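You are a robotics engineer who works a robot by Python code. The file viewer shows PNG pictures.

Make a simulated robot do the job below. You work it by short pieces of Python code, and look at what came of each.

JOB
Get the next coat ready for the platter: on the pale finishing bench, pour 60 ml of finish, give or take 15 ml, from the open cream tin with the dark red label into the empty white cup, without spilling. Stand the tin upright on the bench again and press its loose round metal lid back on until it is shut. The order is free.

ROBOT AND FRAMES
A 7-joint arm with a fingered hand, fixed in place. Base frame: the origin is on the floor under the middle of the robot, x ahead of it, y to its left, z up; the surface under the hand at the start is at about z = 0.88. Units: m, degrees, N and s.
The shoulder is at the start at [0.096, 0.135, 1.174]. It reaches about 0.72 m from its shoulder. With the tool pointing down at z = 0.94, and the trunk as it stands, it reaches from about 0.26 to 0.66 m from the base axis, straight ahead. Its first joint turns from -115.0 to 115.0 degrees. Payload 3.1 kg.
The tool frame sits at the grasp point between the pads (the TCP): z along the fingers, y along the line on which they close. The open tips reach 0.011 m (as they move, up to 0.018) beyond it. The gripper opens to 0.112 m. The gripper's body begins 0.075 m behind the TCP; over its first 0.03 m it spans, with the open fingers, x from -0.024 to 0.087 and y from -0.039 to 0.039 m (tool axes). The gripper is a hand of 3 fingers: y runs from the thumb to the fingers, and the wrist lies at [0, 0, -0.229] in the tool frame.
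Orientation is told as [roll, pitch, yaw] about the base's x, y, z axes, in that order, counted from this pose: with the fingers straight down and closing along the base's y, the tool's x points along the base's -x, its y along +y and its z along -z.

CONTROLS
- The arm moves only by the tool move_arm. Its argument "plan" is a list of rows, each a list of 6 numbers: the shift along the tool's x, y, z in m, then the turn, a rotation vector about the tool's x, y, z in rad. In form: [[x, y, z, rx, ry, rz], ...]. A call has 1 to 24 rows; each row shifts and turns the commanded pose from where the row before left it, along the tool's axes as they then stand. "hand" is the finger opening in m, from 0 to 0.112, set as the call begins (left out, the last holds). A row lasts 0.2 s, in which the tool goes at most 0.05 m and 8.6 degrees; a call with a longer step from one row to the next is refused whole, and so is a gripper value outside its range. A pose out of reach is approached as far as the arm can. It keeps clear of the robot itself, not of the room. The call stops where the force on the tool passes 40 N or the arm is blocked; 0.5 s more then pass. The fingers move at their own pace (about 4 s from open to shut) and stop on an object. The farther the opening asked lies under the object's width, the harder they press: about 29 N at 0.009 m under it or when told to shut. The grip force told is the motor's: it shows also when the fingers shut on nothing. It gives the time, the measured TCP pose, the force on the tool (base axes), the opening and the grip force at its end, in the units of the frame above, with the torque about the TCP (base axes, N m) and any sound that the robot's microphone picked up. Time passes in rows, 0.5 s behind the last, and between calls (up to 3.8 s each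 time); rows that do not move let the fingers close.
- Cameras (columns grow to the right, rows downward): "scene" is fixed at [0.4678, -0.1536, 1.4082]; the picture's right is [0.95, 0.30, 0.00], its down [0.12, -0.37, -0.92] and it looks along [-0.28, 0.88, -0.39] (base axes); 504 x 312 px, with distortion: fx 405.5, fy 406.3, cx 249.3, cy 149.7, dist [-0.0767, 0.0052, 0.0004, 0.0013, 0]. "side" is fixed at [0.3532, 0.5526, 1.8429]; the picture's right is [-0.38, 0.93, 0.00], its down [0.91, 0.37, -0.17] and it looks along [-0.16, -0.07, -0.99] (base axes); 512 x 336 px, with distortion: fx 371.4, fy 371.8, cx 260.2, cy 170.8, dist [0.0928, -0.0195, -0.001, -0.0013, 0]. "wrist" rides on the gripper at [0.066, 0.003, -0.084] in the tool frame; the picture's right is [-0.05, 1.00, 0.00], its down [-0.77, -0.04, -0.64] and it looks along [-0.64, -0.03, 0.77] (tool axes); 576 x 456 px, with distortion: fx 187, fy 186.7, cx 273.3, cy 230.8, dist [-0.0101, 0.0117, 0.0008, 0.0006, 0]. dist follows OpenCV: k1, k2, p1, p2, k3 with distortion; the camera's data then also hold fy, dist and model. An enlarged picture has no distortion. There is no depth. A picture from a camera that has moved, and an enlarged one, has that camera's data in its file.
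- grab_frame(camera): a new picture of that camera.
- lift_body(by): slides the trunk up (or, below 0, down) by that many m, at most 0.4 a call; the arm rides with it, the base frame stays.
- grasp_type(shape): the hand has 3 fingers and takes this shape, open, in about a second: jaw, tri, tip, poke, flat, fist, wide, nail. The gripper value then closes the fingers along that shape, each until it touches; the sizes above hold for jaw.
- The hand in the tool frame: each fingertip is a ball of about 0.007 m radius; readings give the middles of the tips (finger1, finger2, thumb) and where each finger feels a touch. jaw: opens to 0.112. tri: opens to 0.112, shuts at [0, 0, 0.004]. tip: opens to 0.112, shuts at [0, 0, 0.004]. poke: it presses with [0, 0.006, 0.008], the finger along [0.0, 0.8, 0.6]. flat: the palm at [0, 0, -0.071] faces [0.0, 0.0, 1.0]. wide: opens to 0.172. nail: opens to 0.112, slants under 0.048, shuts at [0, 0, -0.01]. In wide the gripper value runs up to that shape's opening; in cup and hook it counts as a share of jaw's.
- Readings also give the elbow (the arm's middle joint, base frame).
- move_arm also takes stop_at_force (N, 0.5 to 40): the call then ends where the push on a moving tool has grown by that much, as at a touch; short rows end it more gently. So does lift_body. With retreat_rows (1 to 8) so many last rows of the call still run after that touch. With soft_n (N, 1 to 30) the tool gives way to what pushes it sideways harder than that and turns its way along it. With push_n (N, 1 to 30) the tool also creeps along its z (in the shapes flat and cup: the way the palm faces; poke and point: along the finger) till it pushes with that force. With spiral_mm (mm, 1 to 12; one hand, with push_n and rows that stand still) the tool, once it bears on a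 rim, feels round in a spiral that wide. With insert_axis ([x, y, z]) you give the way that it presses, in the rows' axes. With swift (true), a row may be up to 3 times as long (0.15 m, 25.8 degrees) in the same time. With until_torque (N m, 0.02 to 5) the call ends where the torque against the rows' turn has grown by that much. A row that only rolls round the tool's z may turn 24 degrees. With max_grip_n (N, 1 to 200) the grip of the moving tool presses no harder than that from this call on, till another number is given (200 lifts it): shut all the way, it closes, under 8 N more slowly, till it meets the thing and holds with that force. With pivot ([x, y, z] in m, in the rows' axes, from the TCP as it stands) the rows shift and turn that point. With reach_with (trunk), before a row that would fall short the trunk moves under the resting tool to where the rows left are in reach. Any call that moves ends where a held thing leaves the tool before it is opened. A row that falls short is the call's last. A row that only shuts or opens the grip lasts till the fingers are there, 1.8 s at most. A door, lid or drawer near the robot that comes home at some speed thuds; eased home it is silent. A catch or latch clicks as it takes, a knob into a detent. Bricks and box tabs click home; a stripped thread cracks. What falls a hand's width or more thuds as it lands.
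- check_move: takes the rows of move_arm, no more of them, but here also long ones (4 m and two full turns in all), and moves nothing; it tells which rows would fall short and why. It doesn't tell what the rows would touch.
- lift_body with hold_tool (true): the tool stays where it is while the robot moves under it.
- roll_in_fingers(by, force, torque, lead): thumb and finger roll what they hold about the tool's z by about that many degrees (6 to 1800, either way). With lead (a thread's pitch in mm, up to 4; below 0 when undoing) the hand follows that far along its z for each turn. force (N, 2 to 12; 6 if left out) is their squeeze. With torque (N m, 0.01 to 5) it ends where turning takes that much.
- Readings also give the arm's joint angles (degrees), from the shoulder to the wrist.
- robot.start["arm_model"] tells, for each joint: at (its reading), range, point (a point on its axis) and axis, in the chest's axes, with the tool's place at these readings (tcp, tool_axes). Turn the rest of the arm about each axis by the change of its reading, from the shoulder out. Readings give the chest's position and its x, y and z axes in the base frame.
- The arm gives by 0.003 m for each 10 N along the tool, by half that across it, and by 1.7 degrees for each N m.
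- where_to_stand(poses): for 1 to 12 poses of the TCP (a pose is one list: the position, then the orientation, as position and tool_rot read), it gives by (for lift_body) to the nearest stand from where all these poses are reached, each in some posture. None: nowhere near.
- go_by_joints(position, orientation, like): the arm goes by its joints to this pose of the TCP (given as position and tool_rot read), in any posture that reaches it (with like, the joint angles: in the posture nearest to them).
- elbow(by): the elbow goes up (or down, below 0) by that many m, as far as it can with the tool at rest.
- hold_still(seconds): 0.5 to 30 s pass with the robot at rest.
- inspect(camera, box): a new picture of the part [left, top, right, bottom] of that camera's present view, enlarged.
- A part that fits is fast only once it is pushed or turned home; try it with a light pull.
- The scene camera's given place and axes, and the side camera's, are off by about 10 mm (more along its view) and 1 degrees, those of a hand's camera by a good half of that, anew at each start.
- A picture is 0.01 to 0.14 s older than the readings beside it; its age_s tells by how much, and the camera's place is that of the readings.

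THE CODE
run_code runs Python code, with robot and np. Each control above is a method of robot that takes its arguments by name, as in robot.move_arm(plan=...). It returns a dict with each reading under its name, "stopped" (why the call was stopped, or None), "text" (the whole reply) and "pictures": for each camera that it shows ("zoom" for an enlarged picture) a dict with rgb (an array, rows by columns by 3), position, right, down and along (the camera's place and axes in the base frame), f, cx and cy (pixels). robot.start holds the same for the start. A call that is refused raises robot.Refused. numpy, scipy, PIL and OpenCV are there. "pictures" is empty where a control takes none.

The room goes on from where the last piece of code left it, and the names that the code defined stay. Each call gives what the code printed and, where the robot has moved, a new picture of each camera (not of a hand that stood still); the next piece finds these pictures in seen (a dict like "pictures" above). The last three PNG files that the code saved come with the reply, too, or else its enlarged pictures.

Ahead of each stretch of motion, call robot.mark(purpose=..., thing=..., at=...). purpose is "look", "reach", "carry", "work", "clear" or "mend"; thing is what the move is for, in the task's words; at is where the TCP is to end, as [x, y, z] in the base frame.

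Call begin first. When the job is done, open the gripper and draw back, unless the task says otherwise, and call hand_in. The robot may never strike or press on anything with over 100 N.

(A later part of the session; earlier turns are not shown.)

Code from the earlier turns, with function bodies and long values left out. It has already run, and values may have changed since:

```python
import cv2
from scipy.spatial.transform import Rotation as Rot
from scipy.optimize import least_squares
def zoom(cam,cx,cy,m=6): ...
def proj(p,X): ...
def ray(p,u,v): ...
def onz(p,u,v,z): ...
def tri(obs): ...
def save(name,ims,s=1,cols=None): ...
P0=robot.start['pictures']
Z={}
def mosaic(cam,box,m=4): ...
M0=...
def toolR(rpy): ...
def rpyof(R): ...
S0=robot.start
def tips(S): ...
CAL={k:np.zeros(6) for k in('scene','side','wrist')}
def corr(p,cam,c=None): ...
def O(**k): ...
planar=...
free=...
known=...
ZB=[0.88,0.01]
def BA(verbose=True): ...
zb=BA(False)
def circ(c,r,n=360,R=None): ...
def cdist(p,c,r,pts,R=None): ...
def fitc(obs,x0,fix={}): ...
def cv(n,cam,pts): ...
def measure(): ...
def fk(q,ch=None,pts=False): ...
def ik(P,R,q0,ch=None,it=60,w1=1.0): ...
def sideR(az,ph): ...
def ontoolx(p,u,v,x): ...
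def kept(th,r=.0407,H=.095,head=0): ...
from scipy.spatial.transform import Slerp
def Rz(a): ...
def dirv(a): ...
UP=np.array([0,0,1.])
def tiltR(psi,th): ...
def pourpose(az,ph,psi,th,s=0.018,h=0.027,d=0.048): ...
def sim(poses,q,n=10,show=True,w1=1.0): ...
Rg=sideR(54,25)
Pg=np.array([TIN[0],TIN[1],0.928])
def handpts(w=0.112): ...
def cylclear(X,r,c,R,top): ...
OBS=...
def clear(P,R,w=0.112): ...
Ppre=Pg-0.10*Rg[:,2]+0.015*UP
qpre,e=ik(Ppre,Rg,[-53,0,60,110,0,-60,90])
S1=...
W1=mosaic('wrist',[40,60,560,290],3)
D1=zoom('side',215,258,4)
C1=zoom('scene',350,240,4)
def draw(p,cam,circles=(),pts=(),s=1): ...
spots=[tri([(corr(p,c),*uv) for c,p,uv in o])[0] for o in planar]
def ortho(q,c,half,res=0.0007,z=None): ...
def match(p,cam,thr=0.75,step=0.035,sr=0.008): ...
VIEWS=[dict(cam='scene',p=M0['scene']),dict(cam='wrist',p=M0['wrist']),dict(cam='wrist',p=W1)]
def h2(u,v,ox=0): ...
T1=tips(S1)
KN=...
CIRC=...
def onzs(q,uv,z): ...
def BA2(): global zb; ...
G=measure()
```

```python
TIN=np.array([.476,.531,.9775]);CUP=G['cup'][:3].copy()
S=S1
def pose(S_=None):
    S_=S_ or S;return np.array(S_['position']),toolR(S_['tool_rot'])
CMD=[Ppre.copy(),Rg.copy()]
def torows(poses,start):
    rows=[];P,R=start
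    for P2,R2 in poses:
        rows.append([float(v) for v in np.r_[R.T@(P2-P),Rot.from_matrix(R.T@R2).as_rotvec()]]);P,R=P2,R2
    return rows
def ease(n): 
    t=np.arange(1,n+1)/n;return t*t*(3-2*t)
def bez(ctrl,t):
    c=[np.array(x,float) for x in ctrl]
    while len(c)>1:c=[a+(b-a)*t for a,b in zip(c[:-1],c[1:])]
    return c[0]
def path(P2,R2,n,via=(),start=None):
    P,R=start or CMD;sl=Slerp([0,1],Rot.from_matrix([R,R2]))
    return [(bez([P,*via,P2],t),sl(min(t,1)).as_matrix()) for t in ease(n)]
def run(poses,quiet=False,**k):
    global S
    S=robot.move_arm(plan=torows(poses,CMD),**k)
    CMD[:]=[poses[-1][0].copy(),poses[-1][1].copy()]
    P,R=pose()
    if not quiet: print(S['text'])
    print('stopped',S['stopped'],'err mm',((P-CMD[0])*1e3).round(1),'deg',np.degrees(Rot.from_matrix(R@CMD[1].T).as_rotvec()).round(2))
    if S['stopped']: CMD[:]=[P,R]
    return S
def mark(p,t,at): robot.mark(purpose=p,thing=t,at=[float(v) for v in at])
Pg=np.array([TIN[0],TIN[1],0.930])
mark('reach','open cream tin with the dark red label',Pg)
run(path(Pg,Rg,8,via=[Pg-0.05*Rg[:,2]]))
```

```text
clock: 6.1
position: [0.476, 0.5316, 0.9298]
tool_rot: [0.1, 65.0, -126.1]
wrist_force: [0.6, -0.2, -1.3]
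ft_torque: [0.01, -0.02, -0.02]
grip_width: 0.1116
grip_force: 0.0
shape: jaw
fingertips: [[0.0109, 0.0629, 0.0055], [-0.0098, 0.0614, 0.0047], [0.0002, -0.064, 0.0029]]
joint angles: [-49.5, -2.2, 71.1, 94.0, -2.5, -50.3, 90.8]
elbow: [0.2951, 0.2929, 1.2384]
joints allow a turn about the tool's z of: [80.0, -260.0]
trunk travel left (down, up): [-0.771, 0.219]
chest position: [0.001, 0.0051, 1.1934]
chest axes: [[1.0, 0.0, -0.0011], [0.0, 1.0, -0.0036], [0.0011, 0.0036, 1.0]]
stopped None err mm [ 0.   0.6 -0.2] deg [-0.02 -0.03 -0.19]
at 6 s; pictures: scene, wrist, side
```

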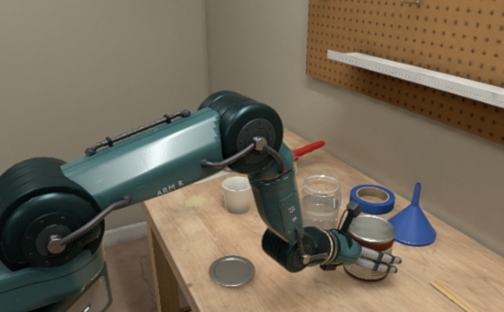

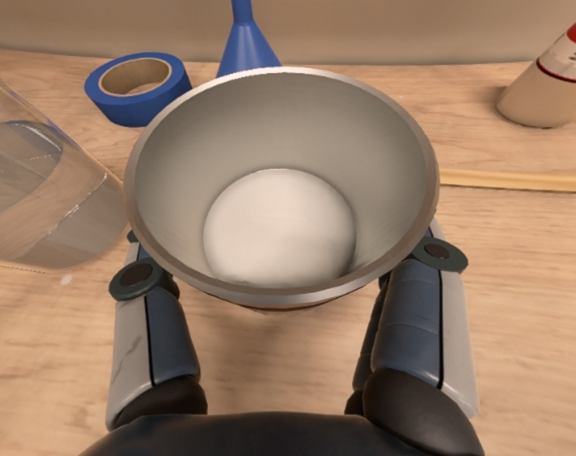

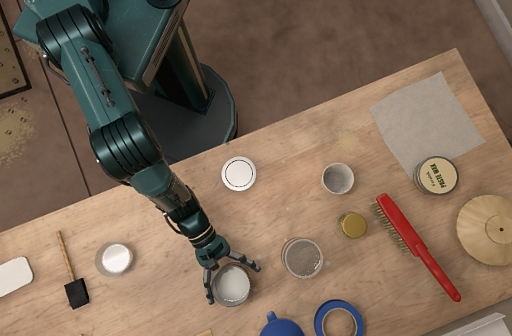

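```python
S2=S;W2=zoom('wrist',282,190,1.6);D2=zoom('side',231,278,5)
NS=[0]
def show(ims,**k):
    NS[0]+=1;n='v%03d.png'%NS[0];save(n,ims,**k);print(n)
show([draw(W2,'wrist',[np.r_[TIN,.0438],np.r_[TIN[:2],.9279,.0404]],[],1.5),draw(D2,'side',[],tips(S),1.5)])
```

```text
v001.png
at 6 s; pictures: v001.png
```

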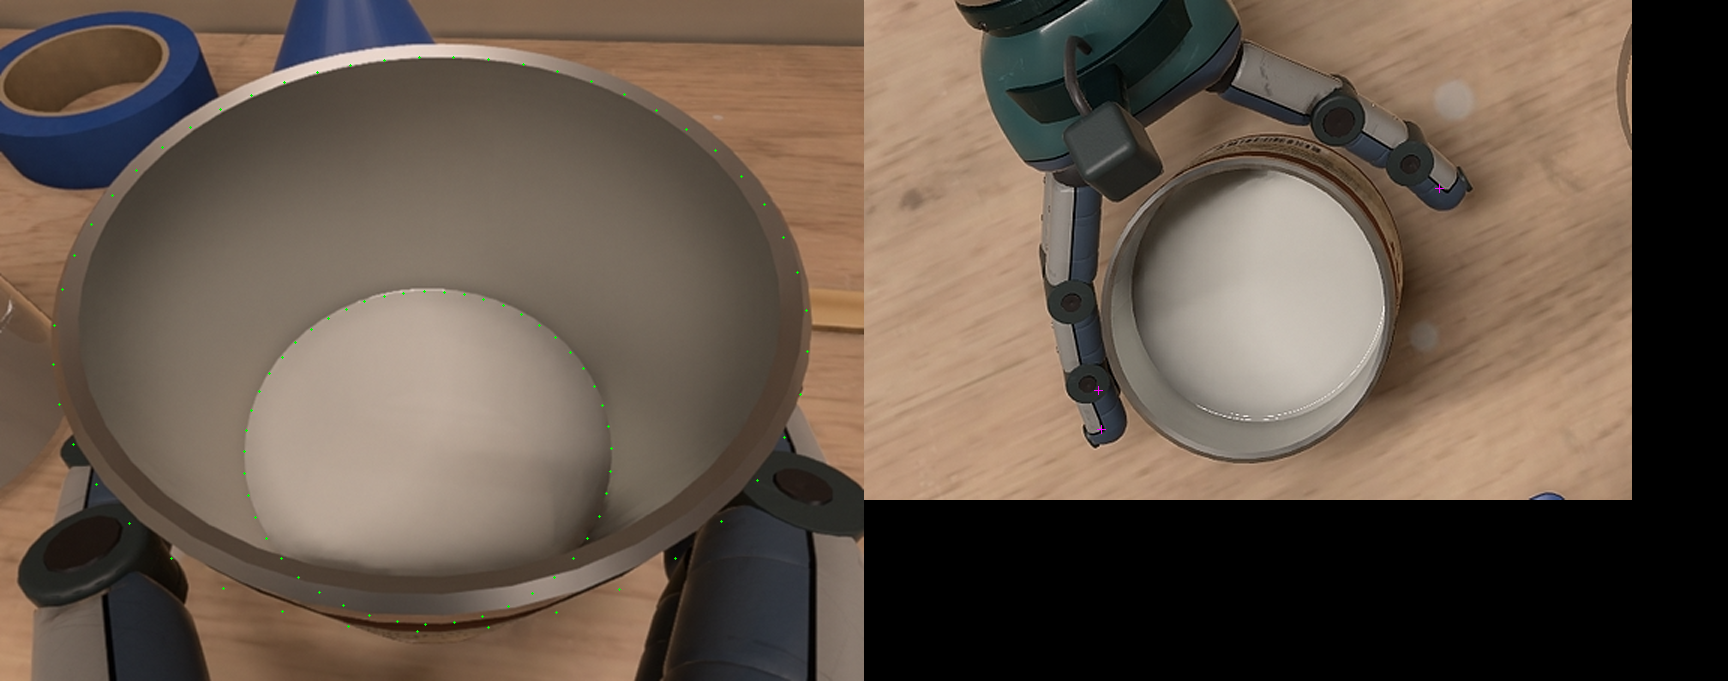

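```python
def sc(pts,s,ox=0,oy=0): return (np.array(pts,float)-[ox,oy]+.5)/s-.5
q=corr(W2,'wrist')
print(fitc([(q,sc([(53,335),(440,44),(812,315),(430,614)],1.5))],np.r_[TIN,.044],{3:.0438}))
print(fitc([(q,sc([(79,325),(440,58),(783,315),(430,577)],1.5))],np.r_[TIN,.044],{3:.0406}))
print(fitc([(q,sc([(244,458),(428,289),(612,452),(268,540),(590,535)],1.5))],np.r_[TIN[:2],.93,.044],{3:.0404}))
run([tuple(CMD)],hand=0.0,max_grip_n=24)
```

```text
(array([0.47700427, 0.53183382, 0.97849477, 0.0438    ]), np.float64(0.6))
(array([0.47675978, 0.53146319, 0.97865112, 0.0406    ]), np.float64(0.73))
(array([0.47623696, 0.53101971, 0.92835158, 0.0404    ]), np.float64(0.21))
clock: 8.6
position: [0.4758, 0.5316, 0.9297]
tool_rot: [0.2, 65.0, -126.1]
wrist_force: [-0.7, 0.5, 0.0]
mean force: [-0.01, 0.21, -0.08]
ft_torque: [-0.04, -0.06, 0.01]
grip_width: 0.0824
grip_force: 24.1
shape: jaw
fingertips: [[0.0103, 0.0475, 0.0048], [-0.01, 0.0488, 0.0046], [0.0001, -0.0445, 0.0044]]
touch: [[0.0091, 0.0452, 0.0007], [-0.0093, 0.0451, 0.005], [0.0003, -0.0402, -0.0008]]
joint angles: [-49.5, -2.2, 71.0, 94.1, -2.5, -50.3, 90.7]
elbow: [0.2948, 0.2901, 1.238]
joints allow a turn about the tool's z of: [80.0, -260.0]
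trunk travel left (down, up): [-0.771, 0.219]
chest position: [0.0025, 0.0038, 1.1928]
chest axes: [[1.0, 0.0, -0.001], [0.0, 1.0, -0.0037], [0.001, 0.0037, 1.0]]
stopped None err mm [-0.2  0.6 -0.3] deg [-0.05 -0.07 -0.28]
at 9 s; pictures: scene, wrist, side
```

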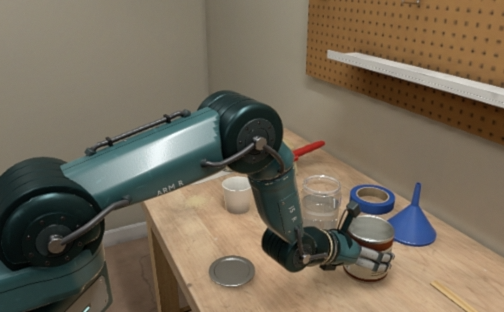

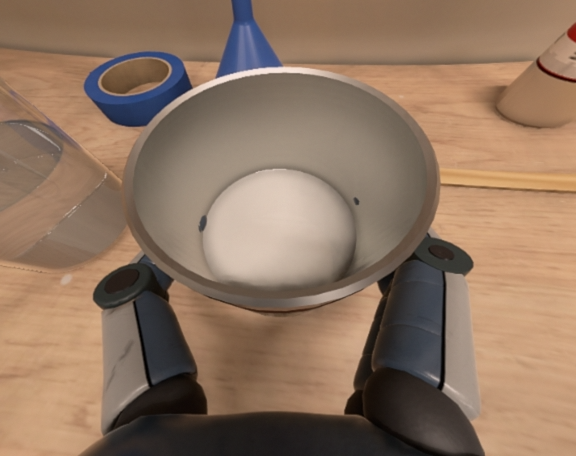

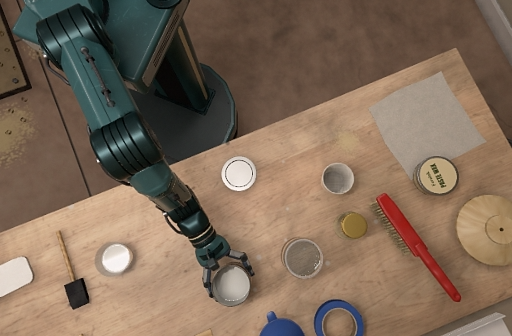

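```python
S3=S;W3=zoom('wrist',282,190,1.6)
pre=CUP-0.10*dirv(115);pre[2]=0.975
mark('carry','open cream tin with the dark red label',pourpose(65,25,115,40)[0])
run(path(Pg+[-0.006,-0.006,0.04],Rg,5,via=[Pg+[0,0,.025]]))
S4=S;W4=zoom('wrist',282,190,1.6)
show([W3,W4],s=1.5)
```

```text
clock: 9.9
position: [0.4704, 0.5259, 0.9692]
tool_rot: [-0.1, 64.9, -126.3]
wrist_force: [-1.1, -0.1, -1.8]
ft_torque: [0.0, 0.0, -0.04]
grip_width: 0.0822
grip_force: 23.8
shape: jaw
fingertips: [[0.0103, 0.0475, 0.0048], [-0.01, 0.0488, 0.0046], [0.0001, -0.0445, 0.0044]]
touch: [[0.0097, 0.0448, -0.0002], [-0.0093, 0.0453, 0.0055], [0.0004, -0.0416, -0.0009]]
joint angles: [-49.2, -2.8, 61.1, 103.5, -2.3, -49.8, 90.8]
elbow: [0.2876, 0.2819, 1.2779]
joints allow a turn about the tool's z of: [80.0, -260.0]
trunk travel left (down, up): [-0.771, 0.219]
chest position: [0.0029, 0.0039, 1.1928]
chest axes: [[1.0, 0.0, -0.0013], [0.0, 1.0, -0.0038], [0.0013, 0.0038, 1.0]]
stopped None err mm [ 0.4  0.9 -0.8] deg [-0.06  0.09 -0.21]
v002.png
at 10 s; pictures: scene, wrist, side, v002.png
```

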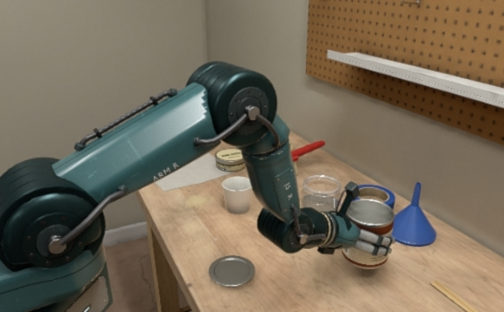

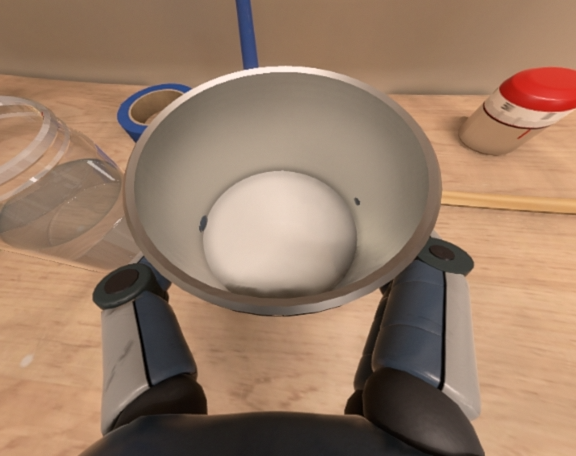

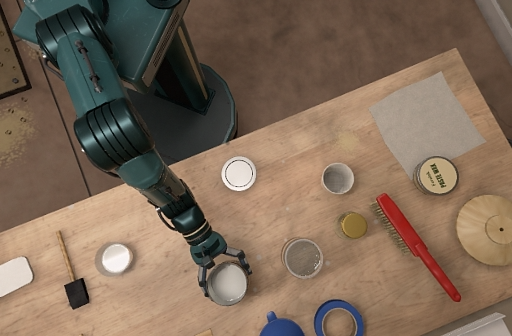

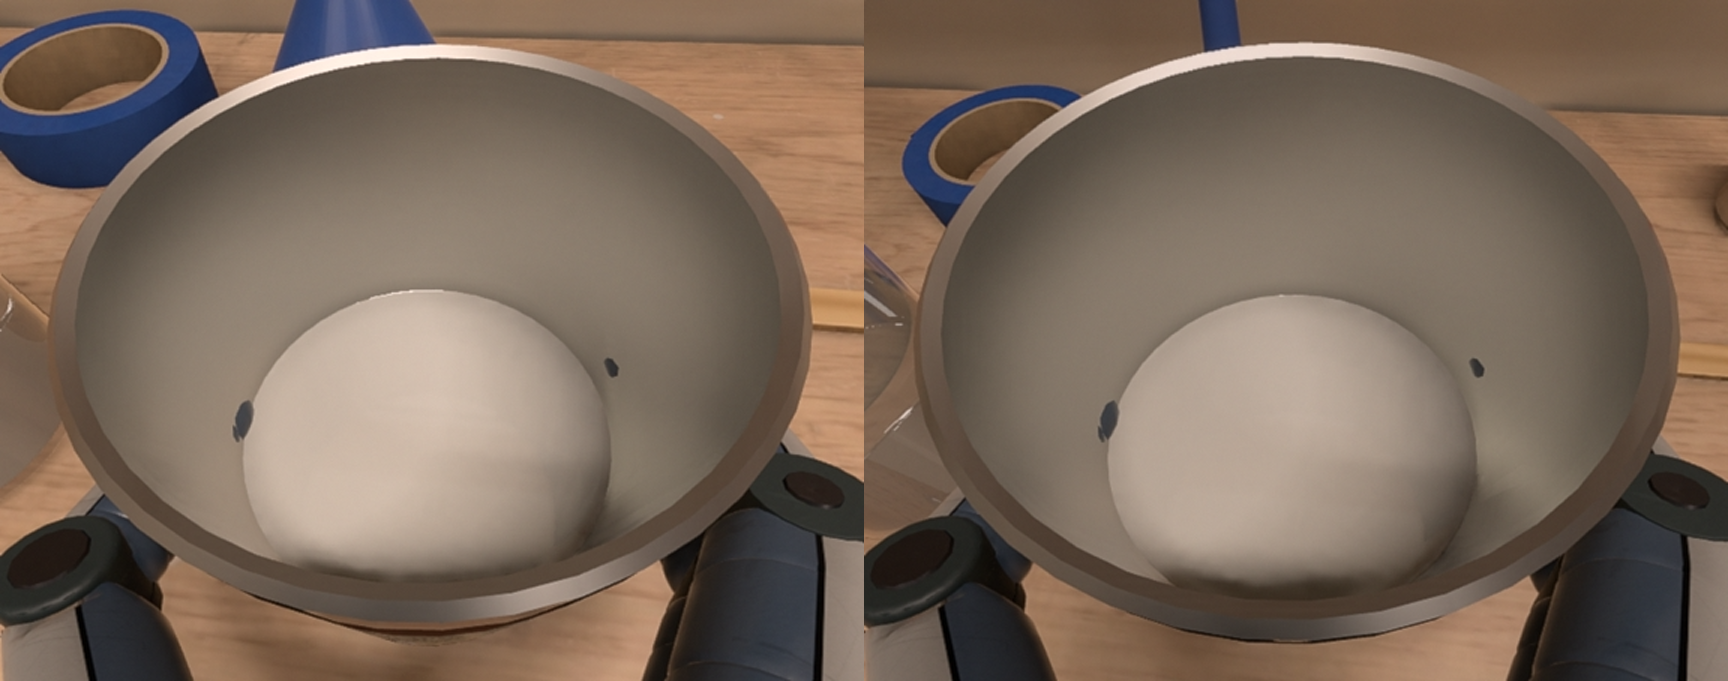

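```python
from scipy.ndimage import map_coordinates
def edgefit(q,c,R,r,rng=(14,6,3),amin=6,sign=0,freeR=True):
    im=cv2.GaussianBlur(q['rgb'].astype(np.float32),(0,0),0.8);h,w=im.shape[:2]
    c=np.array(c,float)
    for sr in rng:
        U=proj(q,circ(c,r,120,R));t=np.roll(U,-1,0)-np.roll(U,1,0);N=np.stack([t[:,1],-t[:,0]],1);N/=np.linalg.norm(N,axis=1)[:,None]
        N*=np.sign(((U-U.mean(0))*N).sum(1))[:,None]
        s=np.arange(-sr,sr+.01,.25);pts=U[:,None]+s[None,:,None]*N[:,None]
        v=np.stack([map_coordinates(im[...,k],[pts[...,1],pts[...,0]],order=1,mode='nearest') for k in range(3)],-1)
        g=np.gradient(v,.25,axis=1);g=np.linalg.norm(g,axis=2) if sign==0 else sign*g.sum(2)/1.7
        j=g.argmax(1);ok=(g.max(1)>amin)&(j>0)&(j<len(s)-1);E=pts[np.arange(120),j]
        def res(x):
            return np.r_[((proj(q,circ(c+x[:3],r,120,R@Rot.from_rotvec([x[3],x[4],0]).as_matrix()))-E)*N).sum(1)[ok],x[3:]*(1 if freeR else 1e5)]
        f=least_squares(res,np.zeros(5),loss='cauchy',f_scale=.7,x_scale=[.001]*3+[.02]*2)
        c=c+f.x[:3];R=R@Rot.from_rotvec([f.x[3],f.x[4],0]).as_matrix()
    return c,R,ok.sum(),np.median(np.abs(f.fun)).round(2)
def fit5(q,c,R,r,pts):
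    f=least_squares(lambda x:np.r_[cdist(q,c+x[:3],r,pts,R@Rot.from_rotvec([x[3],x[4],0]).as_matrix()),x[3:]*5],np.zeros(5),x_scale=[.001]*3+[.02]*2)
    return c+f.x[:3],R@Rot.from_rotvec([f.x[3],f.x[4],0]).as_matrix()
def tininhand(W,S_,guess):
    P,R=pose(S_);q=corr(W,'wrist');best=None
    for a in (-2,-1,0,1,2):
        Ry=Rot.from_euler('y',a,degrees=True).as_matrix()
        c,Rt,n,e=edgefit(q,P+R@Ry@guess[0],R@Ry@guess[1],.0406,rng=(4,3,2),amin=3)
        if best is None or e/n**2<best[3]/best[2]**2:best=(c,Rt,n,e)
    c,Rt,n,e=best
    ct,at=R.T@(c-P),R.T@Rt
    print('rim in tool',(ct*1e3).round(1),'axis pitch/roll',np.degrees([np.arctan2(-at[2,2],at[0,2]),np.arcsin(at[1,2])]).round(2),'world axis',Rt[:,2].round(3),n,e)
    return ct,at
P,R=pose(S3)
c,Rt=fit5(corr(W3,'wrist'),TIN,np.eye(3),.0406,sc([(76,325),(440,58),(781,315),(430,581)],1.5))
H3=tininhand(W3,S3,(R.T@(c-P),R.T@Rt))
Ry=Rot.from_euler('y',2.5,degrees=True).as_matrix()
H4=tininhand(W4,S4,(Ry@H3[0],Ry@H3[1]))
W4b=zoom('wrist',282,190,1.6);H4b=tininhand(W4b,S4,H4)
def rimc(S_,H,r=.0406,dz=0):
    P,R=pose(S_);return circ(P+R@(H[0]+dz*H[1][:,2]),r,48,R@H[1])
show([draw(W3,'wrist',[rimc(S3,H3)],[],1.5),draw(W4b,'wrist',[rimc(S4,H4b)],[],1.5)])
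C4=zoom('scene',368,232,3.5);D4=zoom('side',227,278,5)
show([draw(p,c,[rimc(S4,H4b,.0438),rimc(S4,H4b,.0438,-.097)],[],1.8) for p,c in[(C4,'scene'),(D4,'side')]])
```

```text
rim in tool [ 44.3   0.3 -20.8] axis pitch/roll [2.486e+01 1.000e-02] world axis [0.    0.003 1.   ] 115 0.21
rim in tool [ 44.5  -0.4 -23. ] axis pitch/roll [25.34 -0.57] world axis [-0.01   0.002  1.   ] 70 0.25
rim in tool [ 44.1  -0.4 -24.5] axis pitch/roll [25.87 -0.58] world axis [-0.016 -0.005  1.   ] 84 0.34
v003.png
v004.png
at 10 s; pictures: v003.png, v004.png
```

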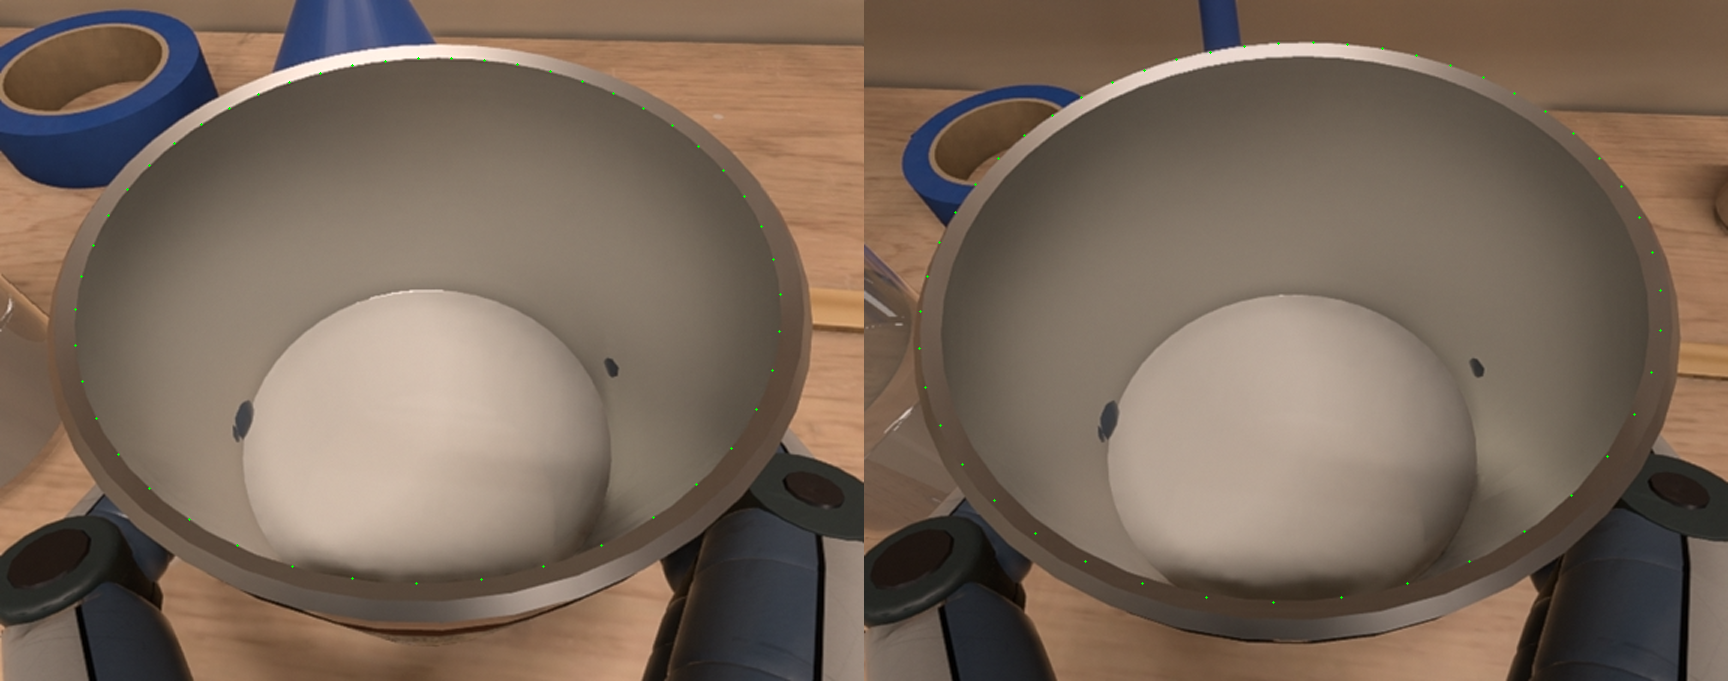

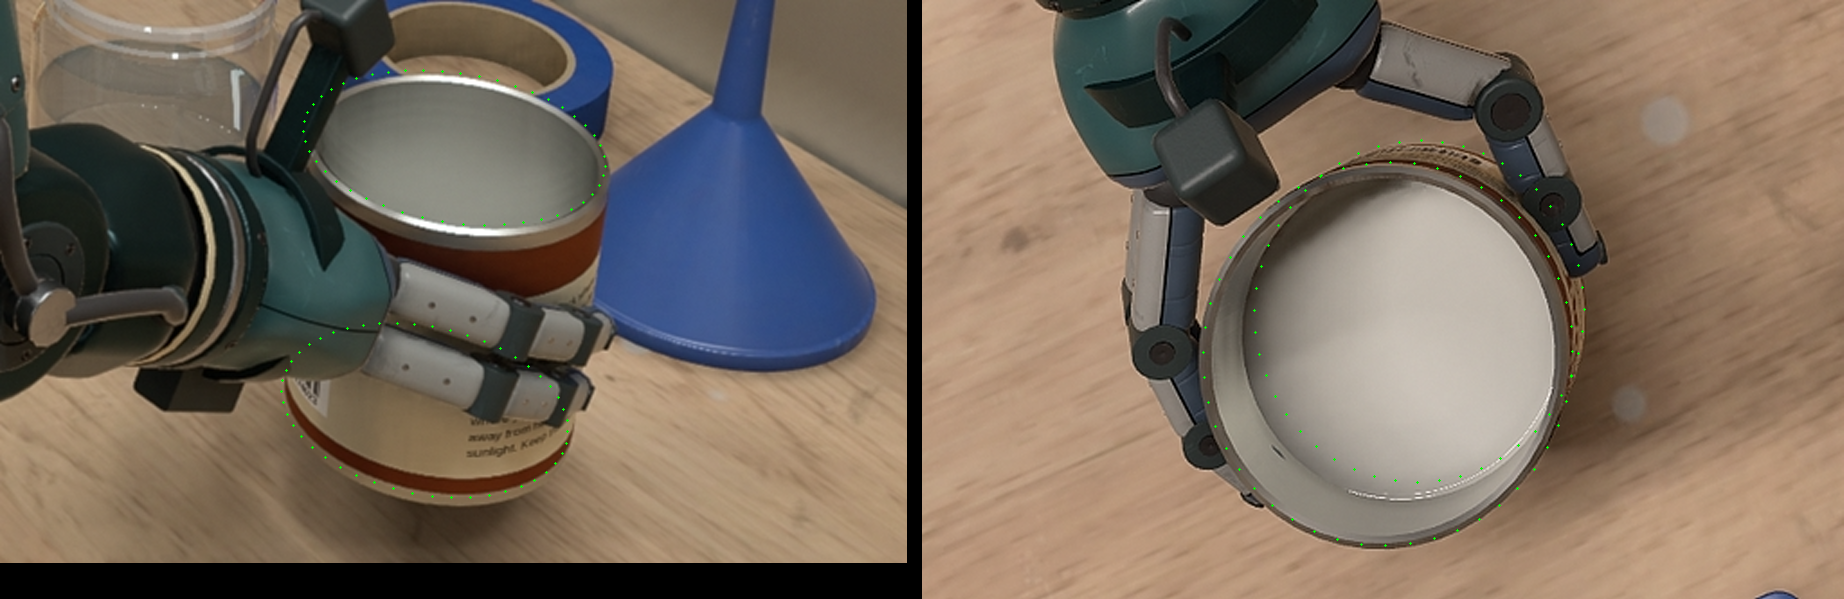

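```python
def tinfit(W,S_,H,pts):
    P,R=pose(S_);q=corr(W,'wrist')
    c,Rt=fit5(q,P+R@H[0],R@H[1],.0406,pts)
    c,Rt,n,e=edgefit(q,c,Rt,.0406,rng=(4,3,2),amin=3)
    ct,at=R.T@(c-P),R.T@Rt
    print('rim in tool',(ct*1e3).round(1),'axis pitch/roll',np.degrees([np.arctan2(-at[2,2],at[0,2]),np.arcsin(at[1,2])]).round(2),'world',c.round(4),'tilt',np.degrees(np.arccos(Rt[2,2])).round(2),'az',np.degrees(np.arctan2(Rt[1,2],Rt[0,2])).round(1),n,e)
    return ct,at
np.set_printoptions(suppress=True)
H4=tinfit(W4b,S4,H3,sc([(78,330),(440,57),(785,318),(430,601)],1.5))
PSI=115;AZ=65
def upright(H,az):
    R=sideR(az,25);a=R@H[1][:,2];v=np.cross(a,UP);return Rot.from_rotvec(v/max(np.linalg.norm(v),1e-9)*np.arccos(min(a[2],1))).as_matrix()@R
def pp(th,H,s=0.018,h=0.027,lat=0):
    Tt=tiltR(PSI,th);lip=CUP-s*dirv(PSI)+h*UP+lat*dirv(PSI+90);R=Tt@upright(H,AZ)
    return lip-Tt@(0.0438*dirv(PSI))-R@H[0],R
def tinclear(P,R,H):
    X=np.concatenate([circ(P+R@(H[0]-d*H[1][:,2]),.044,72,R@H[1]) for d in np.linspace(0,.099,34)])
    return {k:round(float(cylclear(X,0,*v)),3) for k,v in OBS.items() if k!='tin'}
P40,R40=pp(40,H4,s=0.024,h=0.034);print(P40)
n=22;poses=[]
sl=Slerp([0,1],Rot.from_matrix([CMD[1],upright(H4,AZ)]))
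for i in range(1,n+1):
    u=i/n;sm=lambda t:(lambda t:t*t*(3-2*t))(np.clip(t,0,1))
    t=sm(u/0.92)
    poses.append((bez([CMD[0],[.38,.47,.99],P40-0.09*dirv(PSI)+[0,0,.012],P40],t),tiltR(PSI,40*sm((u-.42)/.58))@sl(sm(u/.6)).as_matrix()))
q=np.array(S['joint angles'])
for P,R in poses:
    q,e=ik(P,R,q);a=tinclear(P,R,H4);b=clear(P,R,.088);print(P.round(3),q.round(),{k:min(a[k],b[k]) for k in a})
print(robot.check_move(plan=torows(poses,CMD))['text'])
```

```text
rim in tool [ 42.2   0.6 -23.2] axis pitch/roll [26.39  0.11] world [0.469  0.523  1.0172] tilt 1.3 az -119.3 117 0.2
[0.19266306 0.59150869 0.97379911]
[0.468 0.524 0.97 ] [-49.  -3.  61. 102.  -3. -49.  91.] {'glass': 0.063, 'gold': 0.214, 'cup': 0.246, 'clear': 0.148, 'bench': 0.04}
[0.462 0.521 0.972] [-49.  -3.  61. 104.  -3. -50.  91.] {'glass': 0.063, 'gold': 0.213, 'cup': 0.243, 'clear': 0.149, 'bench': 0.042}
[0.453 0.516 0.973] [-49.  -3.  59. 108.  -3. -52.  91.] {'glass': 0.063, 'gold': 0.21, 'cup': 0.237, 'clear': 0.151, 'bench': 0.043}
[0.441 0.511 0.975] [-49.  -4.  58. 111.  -4. -54.  91.] {'glass': 0.063, 'gold': 0.207, 'cup': 0.229, 'clear': 0.155, 'bench': 0.046}
[0.425 0.506 0.978] [-50.  -4.  56. 116.  -4. -56.  91.] {'glass': 0.065, 'gold': 0.202, 'cup': 0.219, 'clear': 0.162, 'bench': 0.048}
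[0.407 0.502 0.98 ] [-51.  -5.  55. 120.  -3. -59.  90.] {'glass': 0.068, 'gold': 0.196, 'cup': 0.206, 'clear': 0.172, 'bench': 0.05}
[0.385 0.5   0.981] [-52.  -6.  53. 124.  -3. -62.  90.] {'glass': 0.068, 'gold': 0.19, 'cup': 0.191, 'clear': 0.185, 'bench': 0.052}
[0.363 0.5   0.983] [-53.  -7.  52. 128.  -1. -64.  90.] {'glass': 0.067, 'gold': 0.182, 'cup': 0.173, 'clear': 0.2, 'bench': 0.053}
[0.339 0.502 0.984] [-56.  -7.  52. 130.   1. -66.  90.] {'glass': 0.067, 'gold': 0.175, 'cup': 0.155, 'clear': 0.219, 'bench': 0.054}
[0.315 0.506 0.984] [-58.  -8.  51. 132.   3. -67.  90.] {'glass': 0.068, 'gold': 0.167, 'cup': 0.137, 'clear': 0.238, 'bench': 0.055}
[0.291 0.513 0.984] [-62.  -9.  50. 133.   7. -66.  89.] {'glass': 0.07, 'gold': 0.156, 'cup': 0.118, 'clear': 0.259, 'bench': 0.053}
[0.27  0.522 0.983] [-65.  -9.  49. 133.  12. -62.  86.] {'glass': 0.073, 'gold': 0.145, 'cup': 0.099, 'clear': 0.281, 'bench': 0.051}
[0.25  0.532 0.982] [-69.  -9.  47. 131.  17. -57.  82.] {'glass': 0.077, 'gold': 0.134, 'cup': 0.081, 'clear': 0.302, 'bench': 0.047}
[0.234 0.543 0.981] [-73.  -8.  46. 128.  24. -51.  75.] {'glass': 0.08, 'gold': 0.122, 'cup': 0.065, 'clear': 0.322, 'bench': 0.044}
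[0.22  0.554 0.979] [-77.  -7.  46. 123.  32. -44.  67.] {'glass': 0.084, 'gold': 0.111, 'cup': 0.051, 'clear': 0.339, 'bench': 0.04}
[0.21  0.565 0.978] [-82.  -4.  46. 118.  41. -39.  55.] {'glass': 0.087, 'gold': 0.101, 'cup': 0.039, 'clear': 0.353, 'bench': 0.037}
[0.202 0.575 0.976] [-86.  -1.  47. 113.  52. -35.  42.] {'glass': 0.087, 'gold': 0.091, 'cup': 0.029, 'clear': 0.363, 'bench': 0.034}
[0.197 0.583 0.975] [-89.   3.  49. 107.  64. -32.  28.] {'glass': 0.086, 'gold': 0.083, 'cup': 0.021, 'clear': 0.37, 'bench': 0.032}
[0.194 0.589 0.974] [-92.   5.  50. 102.  75. -31.  15.] {'glass': 0.085, 'gold': 0.078, 'cup': 0.016, 'clear': 0.375, 'bench': 0.03}
[0.193 0.591 0.974] [-93.   6.  51.  98.  83. -32.   5.] {'glass': 0.085, 'gold': 0.074, 'cup': 0.013, 'clear': 0.377, 'bench': 0.03}
[0.193 0.592 0.974] [-94.   7.  52.  97.  87. -32.  -1.] {'glass': 0.085, 'gold': 0.073, 'cup': 0.012, 'clear': 0.377, 'bench': 0.03}
[0.193 0.592 0.974] [-94.   7.  52.  96.  89. -33.  -3.] {'glass': 0.085, 'gold': 0.073, 'cup': 0.012, 'clear': 0.376, 'bench': 0.03}
every row is in reach
fingertips at the last pose, as now bent (base frame): [[0.235, 0.59, 0.999], [0.236, 0.572, 0.989], [0.157, 0.605, 0.949]]
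at 10 s; pictures: scene, wrist, side
```

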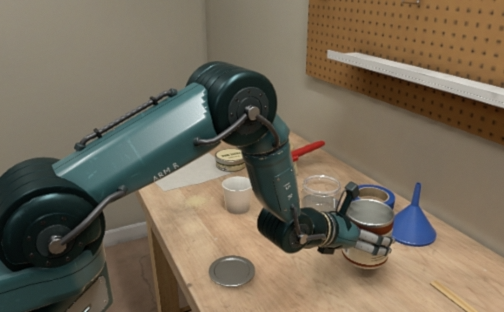

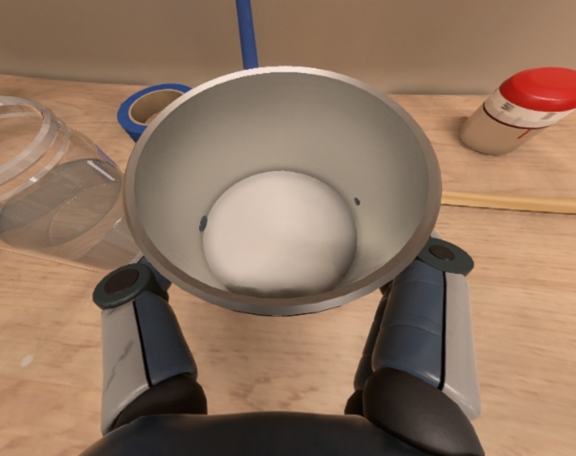

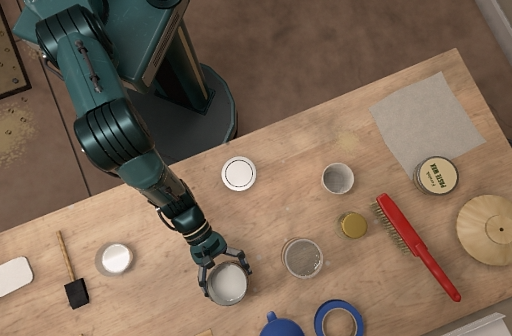

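```python
sm=lambda t:(lambda t:t*t*(3-2*t))(np.clip(t,0,1))
Pa,Ra=pp(33,H4,s=0.036,h=0.042)
n=20;poses=[]
for i in range(1,n+1):
    u=i/n
    poses.append((bez([CMD[0],[.38,.47,.99],Pa-0.08*dirv(PSI)+[0,0,.012],Pa],sm(u)),tiltR(PSI,33*sm((u-.45)/.55))@sl(sm(u/.6)).as_matrix()))
print([min(list(tinclear(P,R,H4).values())+[clear(P,R,.088)['cup']]) for P,R in poses])
mark('carry','open cream tin with the dark red label',Pa)
run(poses)
S5=S;W5=zoom('wrist',282,190,1.6);D5=zoom('side',315,190,3.5)
show([draw(W5,'wrist',[rimc(S,H4)],[],1.5),draw(D5,'side',[rimc(S,H4,.0438),G['cup']],tips(S),1.8)])
```

```text
[0.04, 0.042, 0.044, 0.046, 0.048, 0.05, 0.052, 0.054, 0.055, 0.055, 0.053, 0.05, 0.047, 0.043, 0.039, 0.036, 0.034, 0.028, 0.024, 0.022]
clock: 15.0
position: [0.1965, 0.5818, 0.9748]
tool_rot: [31.2, 36.5, -90.2]
wrist_force: [-0.5, -0.2, -3.4]
ft_torque: [0.0, 0.01, 0.02]
grip_width: 0.0818
grip_force: 24.2
shape: jaw
fingertips: [[0.0103, 0.0475, 0.0048], [-0.01, 0.0488, 0.0046], [0.0001, -0.0445, 0.0044]]
touch: [[0.0085, 0.0447, 0.0014], [-0.0092, 0.0446, 0.0053], [-0.0003, -0.0413, -0.0009]]
joint angles: [-89.1, 2.0, 48.0, 107.6, 67.5, -32.3, 23.7]
elbow: [0.0708, 0.3351, 1.3284]
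joints allow a turn about the tool's z of: [150.0, -190.0]
trunk travel left (down, up): [-0.771, 0.219]
chest position: [-0.0004, 0.0049, 1.1946]
chest axes: [[1.0, 0.0, 0.0005], [0.0, 1.0, -0.0044], [-0.0005, 0.0044, 1.0]]
stopped None err mm [-0.5 -0.3  0.6] deg [-0.    0.17 -0.1 ]
v005.png
at 15 s; pictures: scene, wrist, side, v005.png
```

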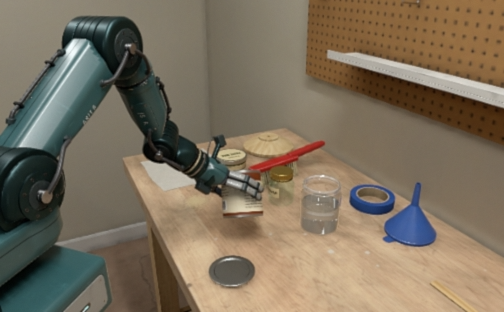

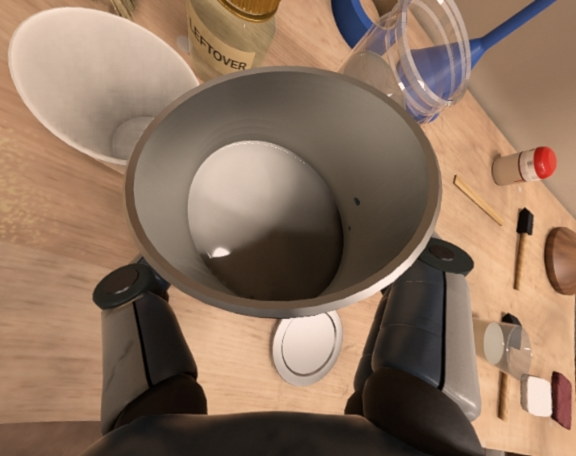

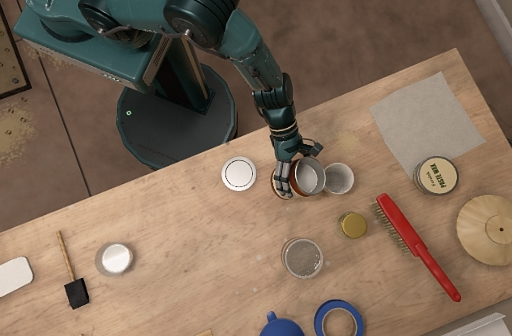

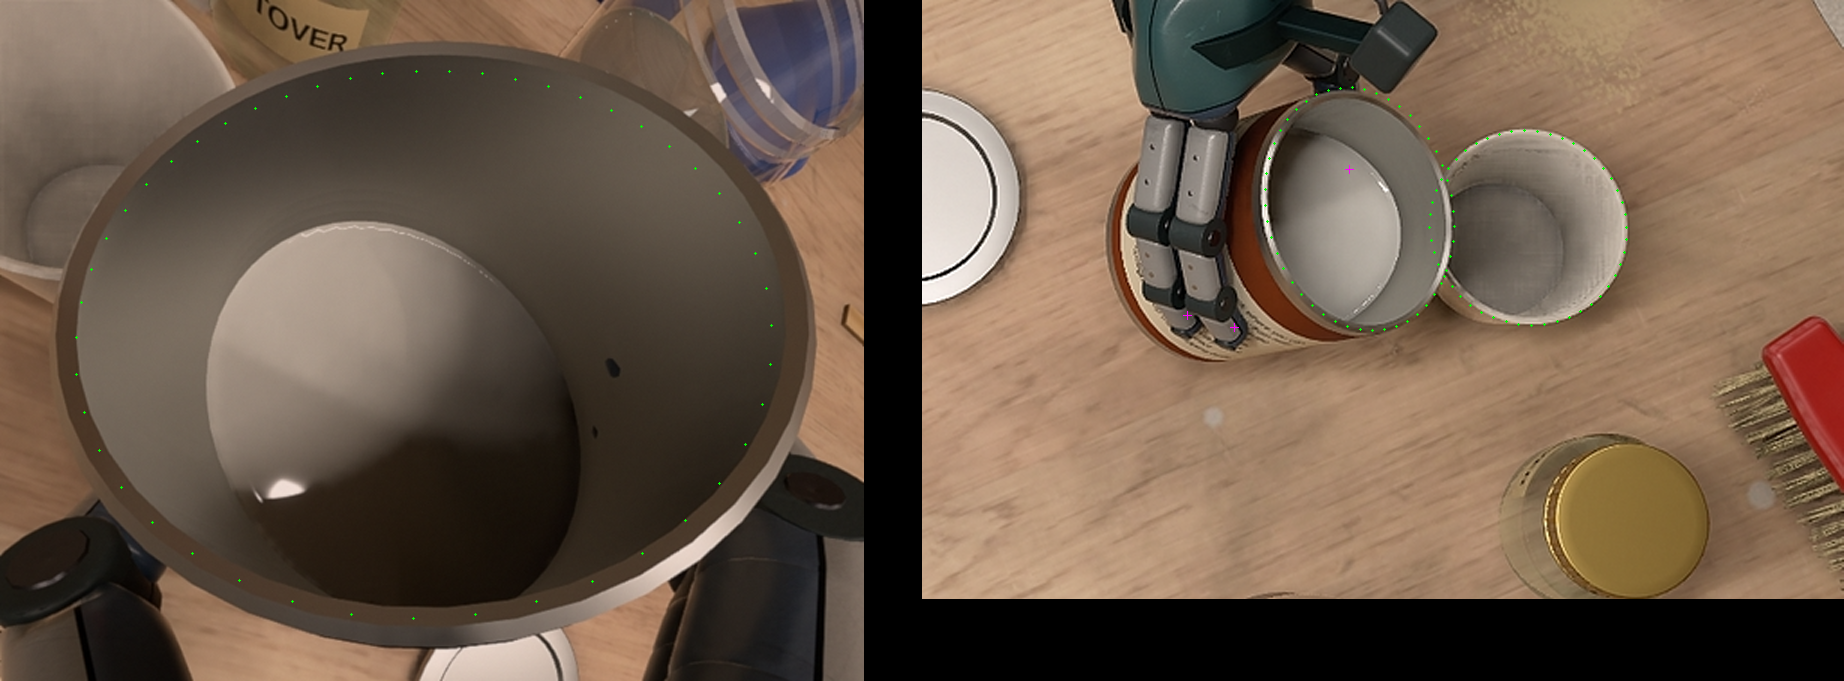

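```python
def camrel(W,S_):
    P,R=pose(S_);A=np.stack([W['right'],W['down'],W['along']],1);return R.T@(W['position']-P),R.T@A
for W,S_ in[(P0['wrist'],S0),(W1,S1),(W2,S2),(W3,S3),(W4,S4),(W4b,S4),(W5,S5),(seen['wrist'],S5)]:
    a,b=camrel(W,S_);print((a*1e3).round(1),Rot.from_matrix(b).as_rotvec(degrees=True).round(2))
g=robot.grab_frame(camera='wrist');print(g['text'])
W5c=zoom('wrist',110,95,2.6)
show([draw(W5c,'wrist',[G['cup'],G['cup_inbot']],[],1.5)])
```

```text
[ 65.9   2.8 -85. ] [-30.45 -31.79  88.52]
[ 66.8   2.8 -84.8] [-30.31 -31.88  88.72]
[ 67.1   1.8 -83.6] [-30.4  -31.88  88.73]
[ 67.2   1.8 -83.6] [-30.41 -31.96  88.65]
[ 65.5   1.7 -85.1] [-30.29 -31.78  88.66]
[ 65.5   1.7 -85.1] [-30.29 -31.78  88.66]
[ 67.4   2.5 -84.5] [-30.4  -31.85  88.63]
[ 67.4   2.5 -84.5] [-30.4  -31.85  88.63]
taken
v006.png
at 15 s; pictures: v006.png
```

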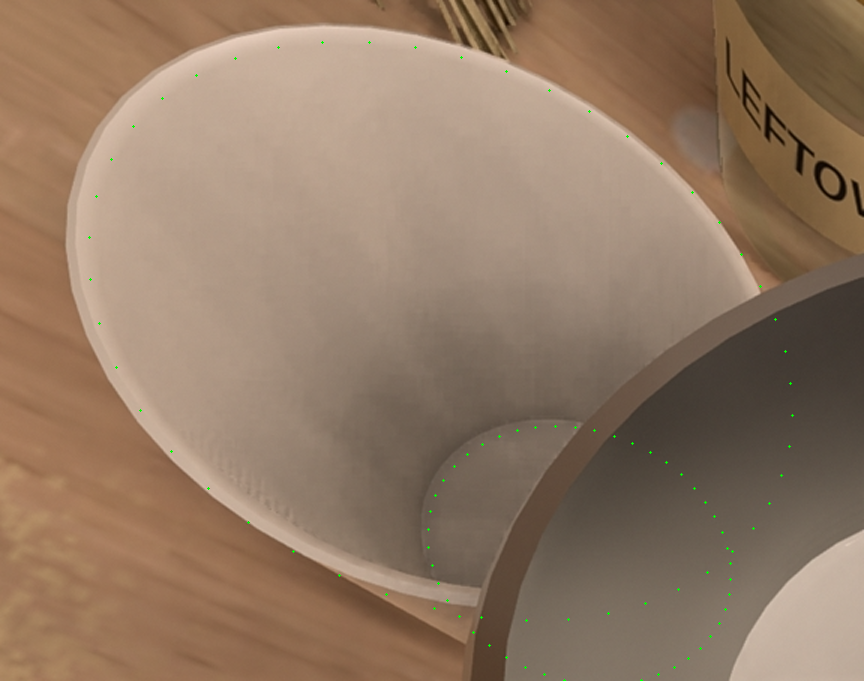

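```python
rel=[camrel(W,S_) for W,S_ in[(P0['wrist'],S0),(W1,S1),(W2,S2),(W4,S4),(W5,S5)]]
MP=np.mean([a for a,b in rel],0);MR=Rot.from_matrix([b for a,b in rel]).mean().as_matrix()
def fixw(W,S_=None,PR=None):
    P,R=PR or pose(S_);A=R@MR;q=dict(W);q.update(position=P+R@MP,right=A[:,0],down=A[:,1],along=A[:,2]);return q
H3=tinfit(fixw(W3,S3),S3,H3,sc([(76,325),(440,58),(781,315),(430,581)],1.5))
H4=tinfit(fixw(W4b,S4),S4,H3,sc([(78,330),(440,57),(785,318),(430,601)],1.5))
SEED=sc([(77,335),(440,56),(785,320),(430,607)],1.5)
H5=tinfit(fixw(W5,S5),S5,H4,SEED)
CUP[2]=0.9505
ths=[34,36.5,39.5,42.5,45,47,48.6,50,51,51.8,52.5,53.2,53.8,54.3,54.7,55]
poses=[]
for th in ths:
    u=np.clip((th-33)/(48.6-33),0,1);poses.append(pp(th,H5,s=0.036+(0.019-0.036)*u,h=0.041+(0.028-0.041)*u))
print([(tinclear(P,R,H5)['cup'],clear(P,R,.088)['cup']) for P,R in poses])
mark('work','pour finish from the tin into the white cup',poses[-1][0])
run(poses)
S6=S;show([S['pictures']['wrist']['rgb'][:300,:380]] if S['pictures'] else [np.zeros((9,9,3))],s=2)
```

```text
rim in tool [ 43.8   0.8 -21.7] axis pitch/roll [24.95 -0.04] world [0.4757 0.5302 0.9786] tilt 0.13 az 121.6 115 0.23
rim in tool [ 43.1   1.2 -22.7] axis pitch/roll [26.3   0.11] world [0.4701 0.5233 1.0179] tilt 1.21 az -118.9 117 0.21
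rim in tool [ 42.9   1.2 -23.2] axis pitch/roll [26.94  0.16] world [0.1856 0.6041 1.0168] tilt 32.54 az 115.4 115 0.21
[(0.021, 0.024), (0.02, 0.023), (0.017, 0.022), (0.015, 0.021), (0.013, 0.02), (0.012, 0.019), (0.01, 0.018), (0.011, 0.019), (0.012, 0.019), (0.012, 0.02), (0.013, 0.02), (0.013, 0.02), (0.013, 0.021), (0.014, 0.021), (0.014, 0.021), (0.014, 0.021)]
clock: 18.3
position: [0.1901, 0.5948, 0.9864]
tool_rot: [40.6, 15.8, -86.1]
wrist_force: [-0.4, -0.5, -3.3]
ft_torque: [0.03, 0.02, 0.0]
grip_width: 0.0818
grip_force: 23.8
shape: jaw
fingertips: [[0.0103, 0.0475, 0.0048], [-0.01, 0.0488, 0.0046], [0.0001, -0.0445, 0.0044]]
touch: [[0.0091, 0.0446, 0.0002], [-0.0089, 0.0446, 0.0049], [-0.0001, -0.0413, -0.0008]]
joint angles: [-94.4, 3.8, 55.8, 81.5, 116.0, -45.3, -38.9]
elbow: [0.0477, 0.3514, 1.2987]
joints allow a turn about the tool's z of: [140.0, -130.0]
trunk travel left (down, up): [-0.771, 0.219]
chest position: [-0.0007, 0.0051, 1.1946]
chest axes: [[1.0, 0.0, 0.0007], [0.0, 1.0, -0.0046], [-0.0007, 0.0046, 1.0]]
stopped None err mm [0.1 0.1 1.3] deg [ 0.05  0.21 -0.01]
v007.png
at 18 s; pictures: scene, wrist, side, v007.png
```

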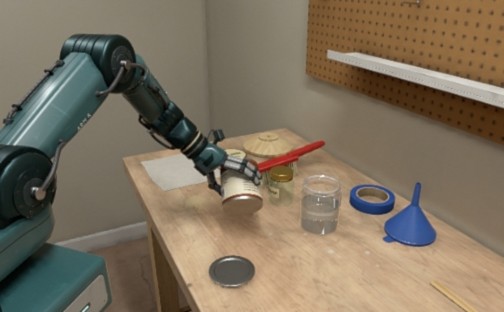

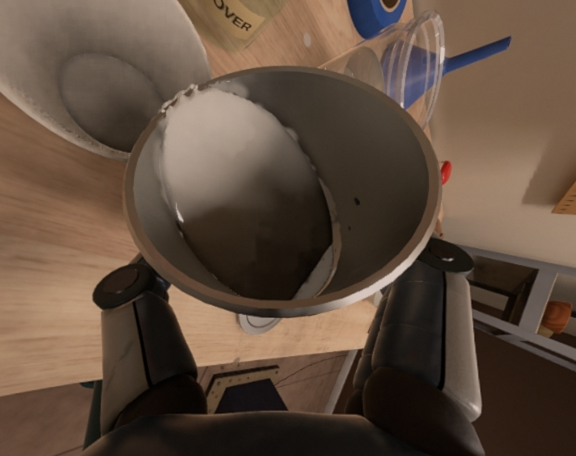

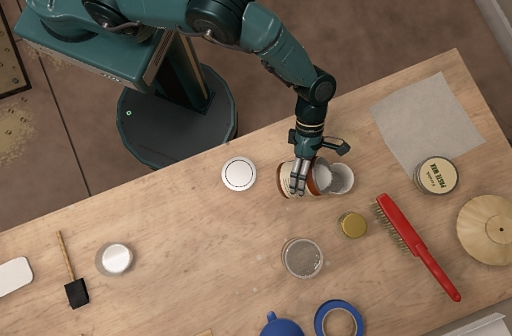

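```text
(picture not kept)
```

```python
W6c=zoom('wrist',125,100,2.3);D6=zoom('side',330,178,6);W6=zoom('wrist',282,190,1.6)
show([draw(fixw(W6c),'wrist',[G['cup'],G['cup_inbot']],[],1.5),draw(D6,'side',[G['cup_inbot']],[],1.8)])
H6=tinfit(fixw(W6),S,H5,SEED)
show([draw(fixw(W6),'wrist',[rimc(S,H6)],[],1.5)]);print(robot.grab_frame(camera='side').keys())
```

```text
v008.png
rim in tool [ 42.9   1.2 -23.2] axis pitch/roll [26.92  0.11] world [0.1735 0.6301 1.0158] tilt 54.92 az 114.9 107 0.23
v009.png
dict_keys(['stopped', 'text', 'taken', 'pictures'])
at 23 s; pictures: v008.png, v009.png
```

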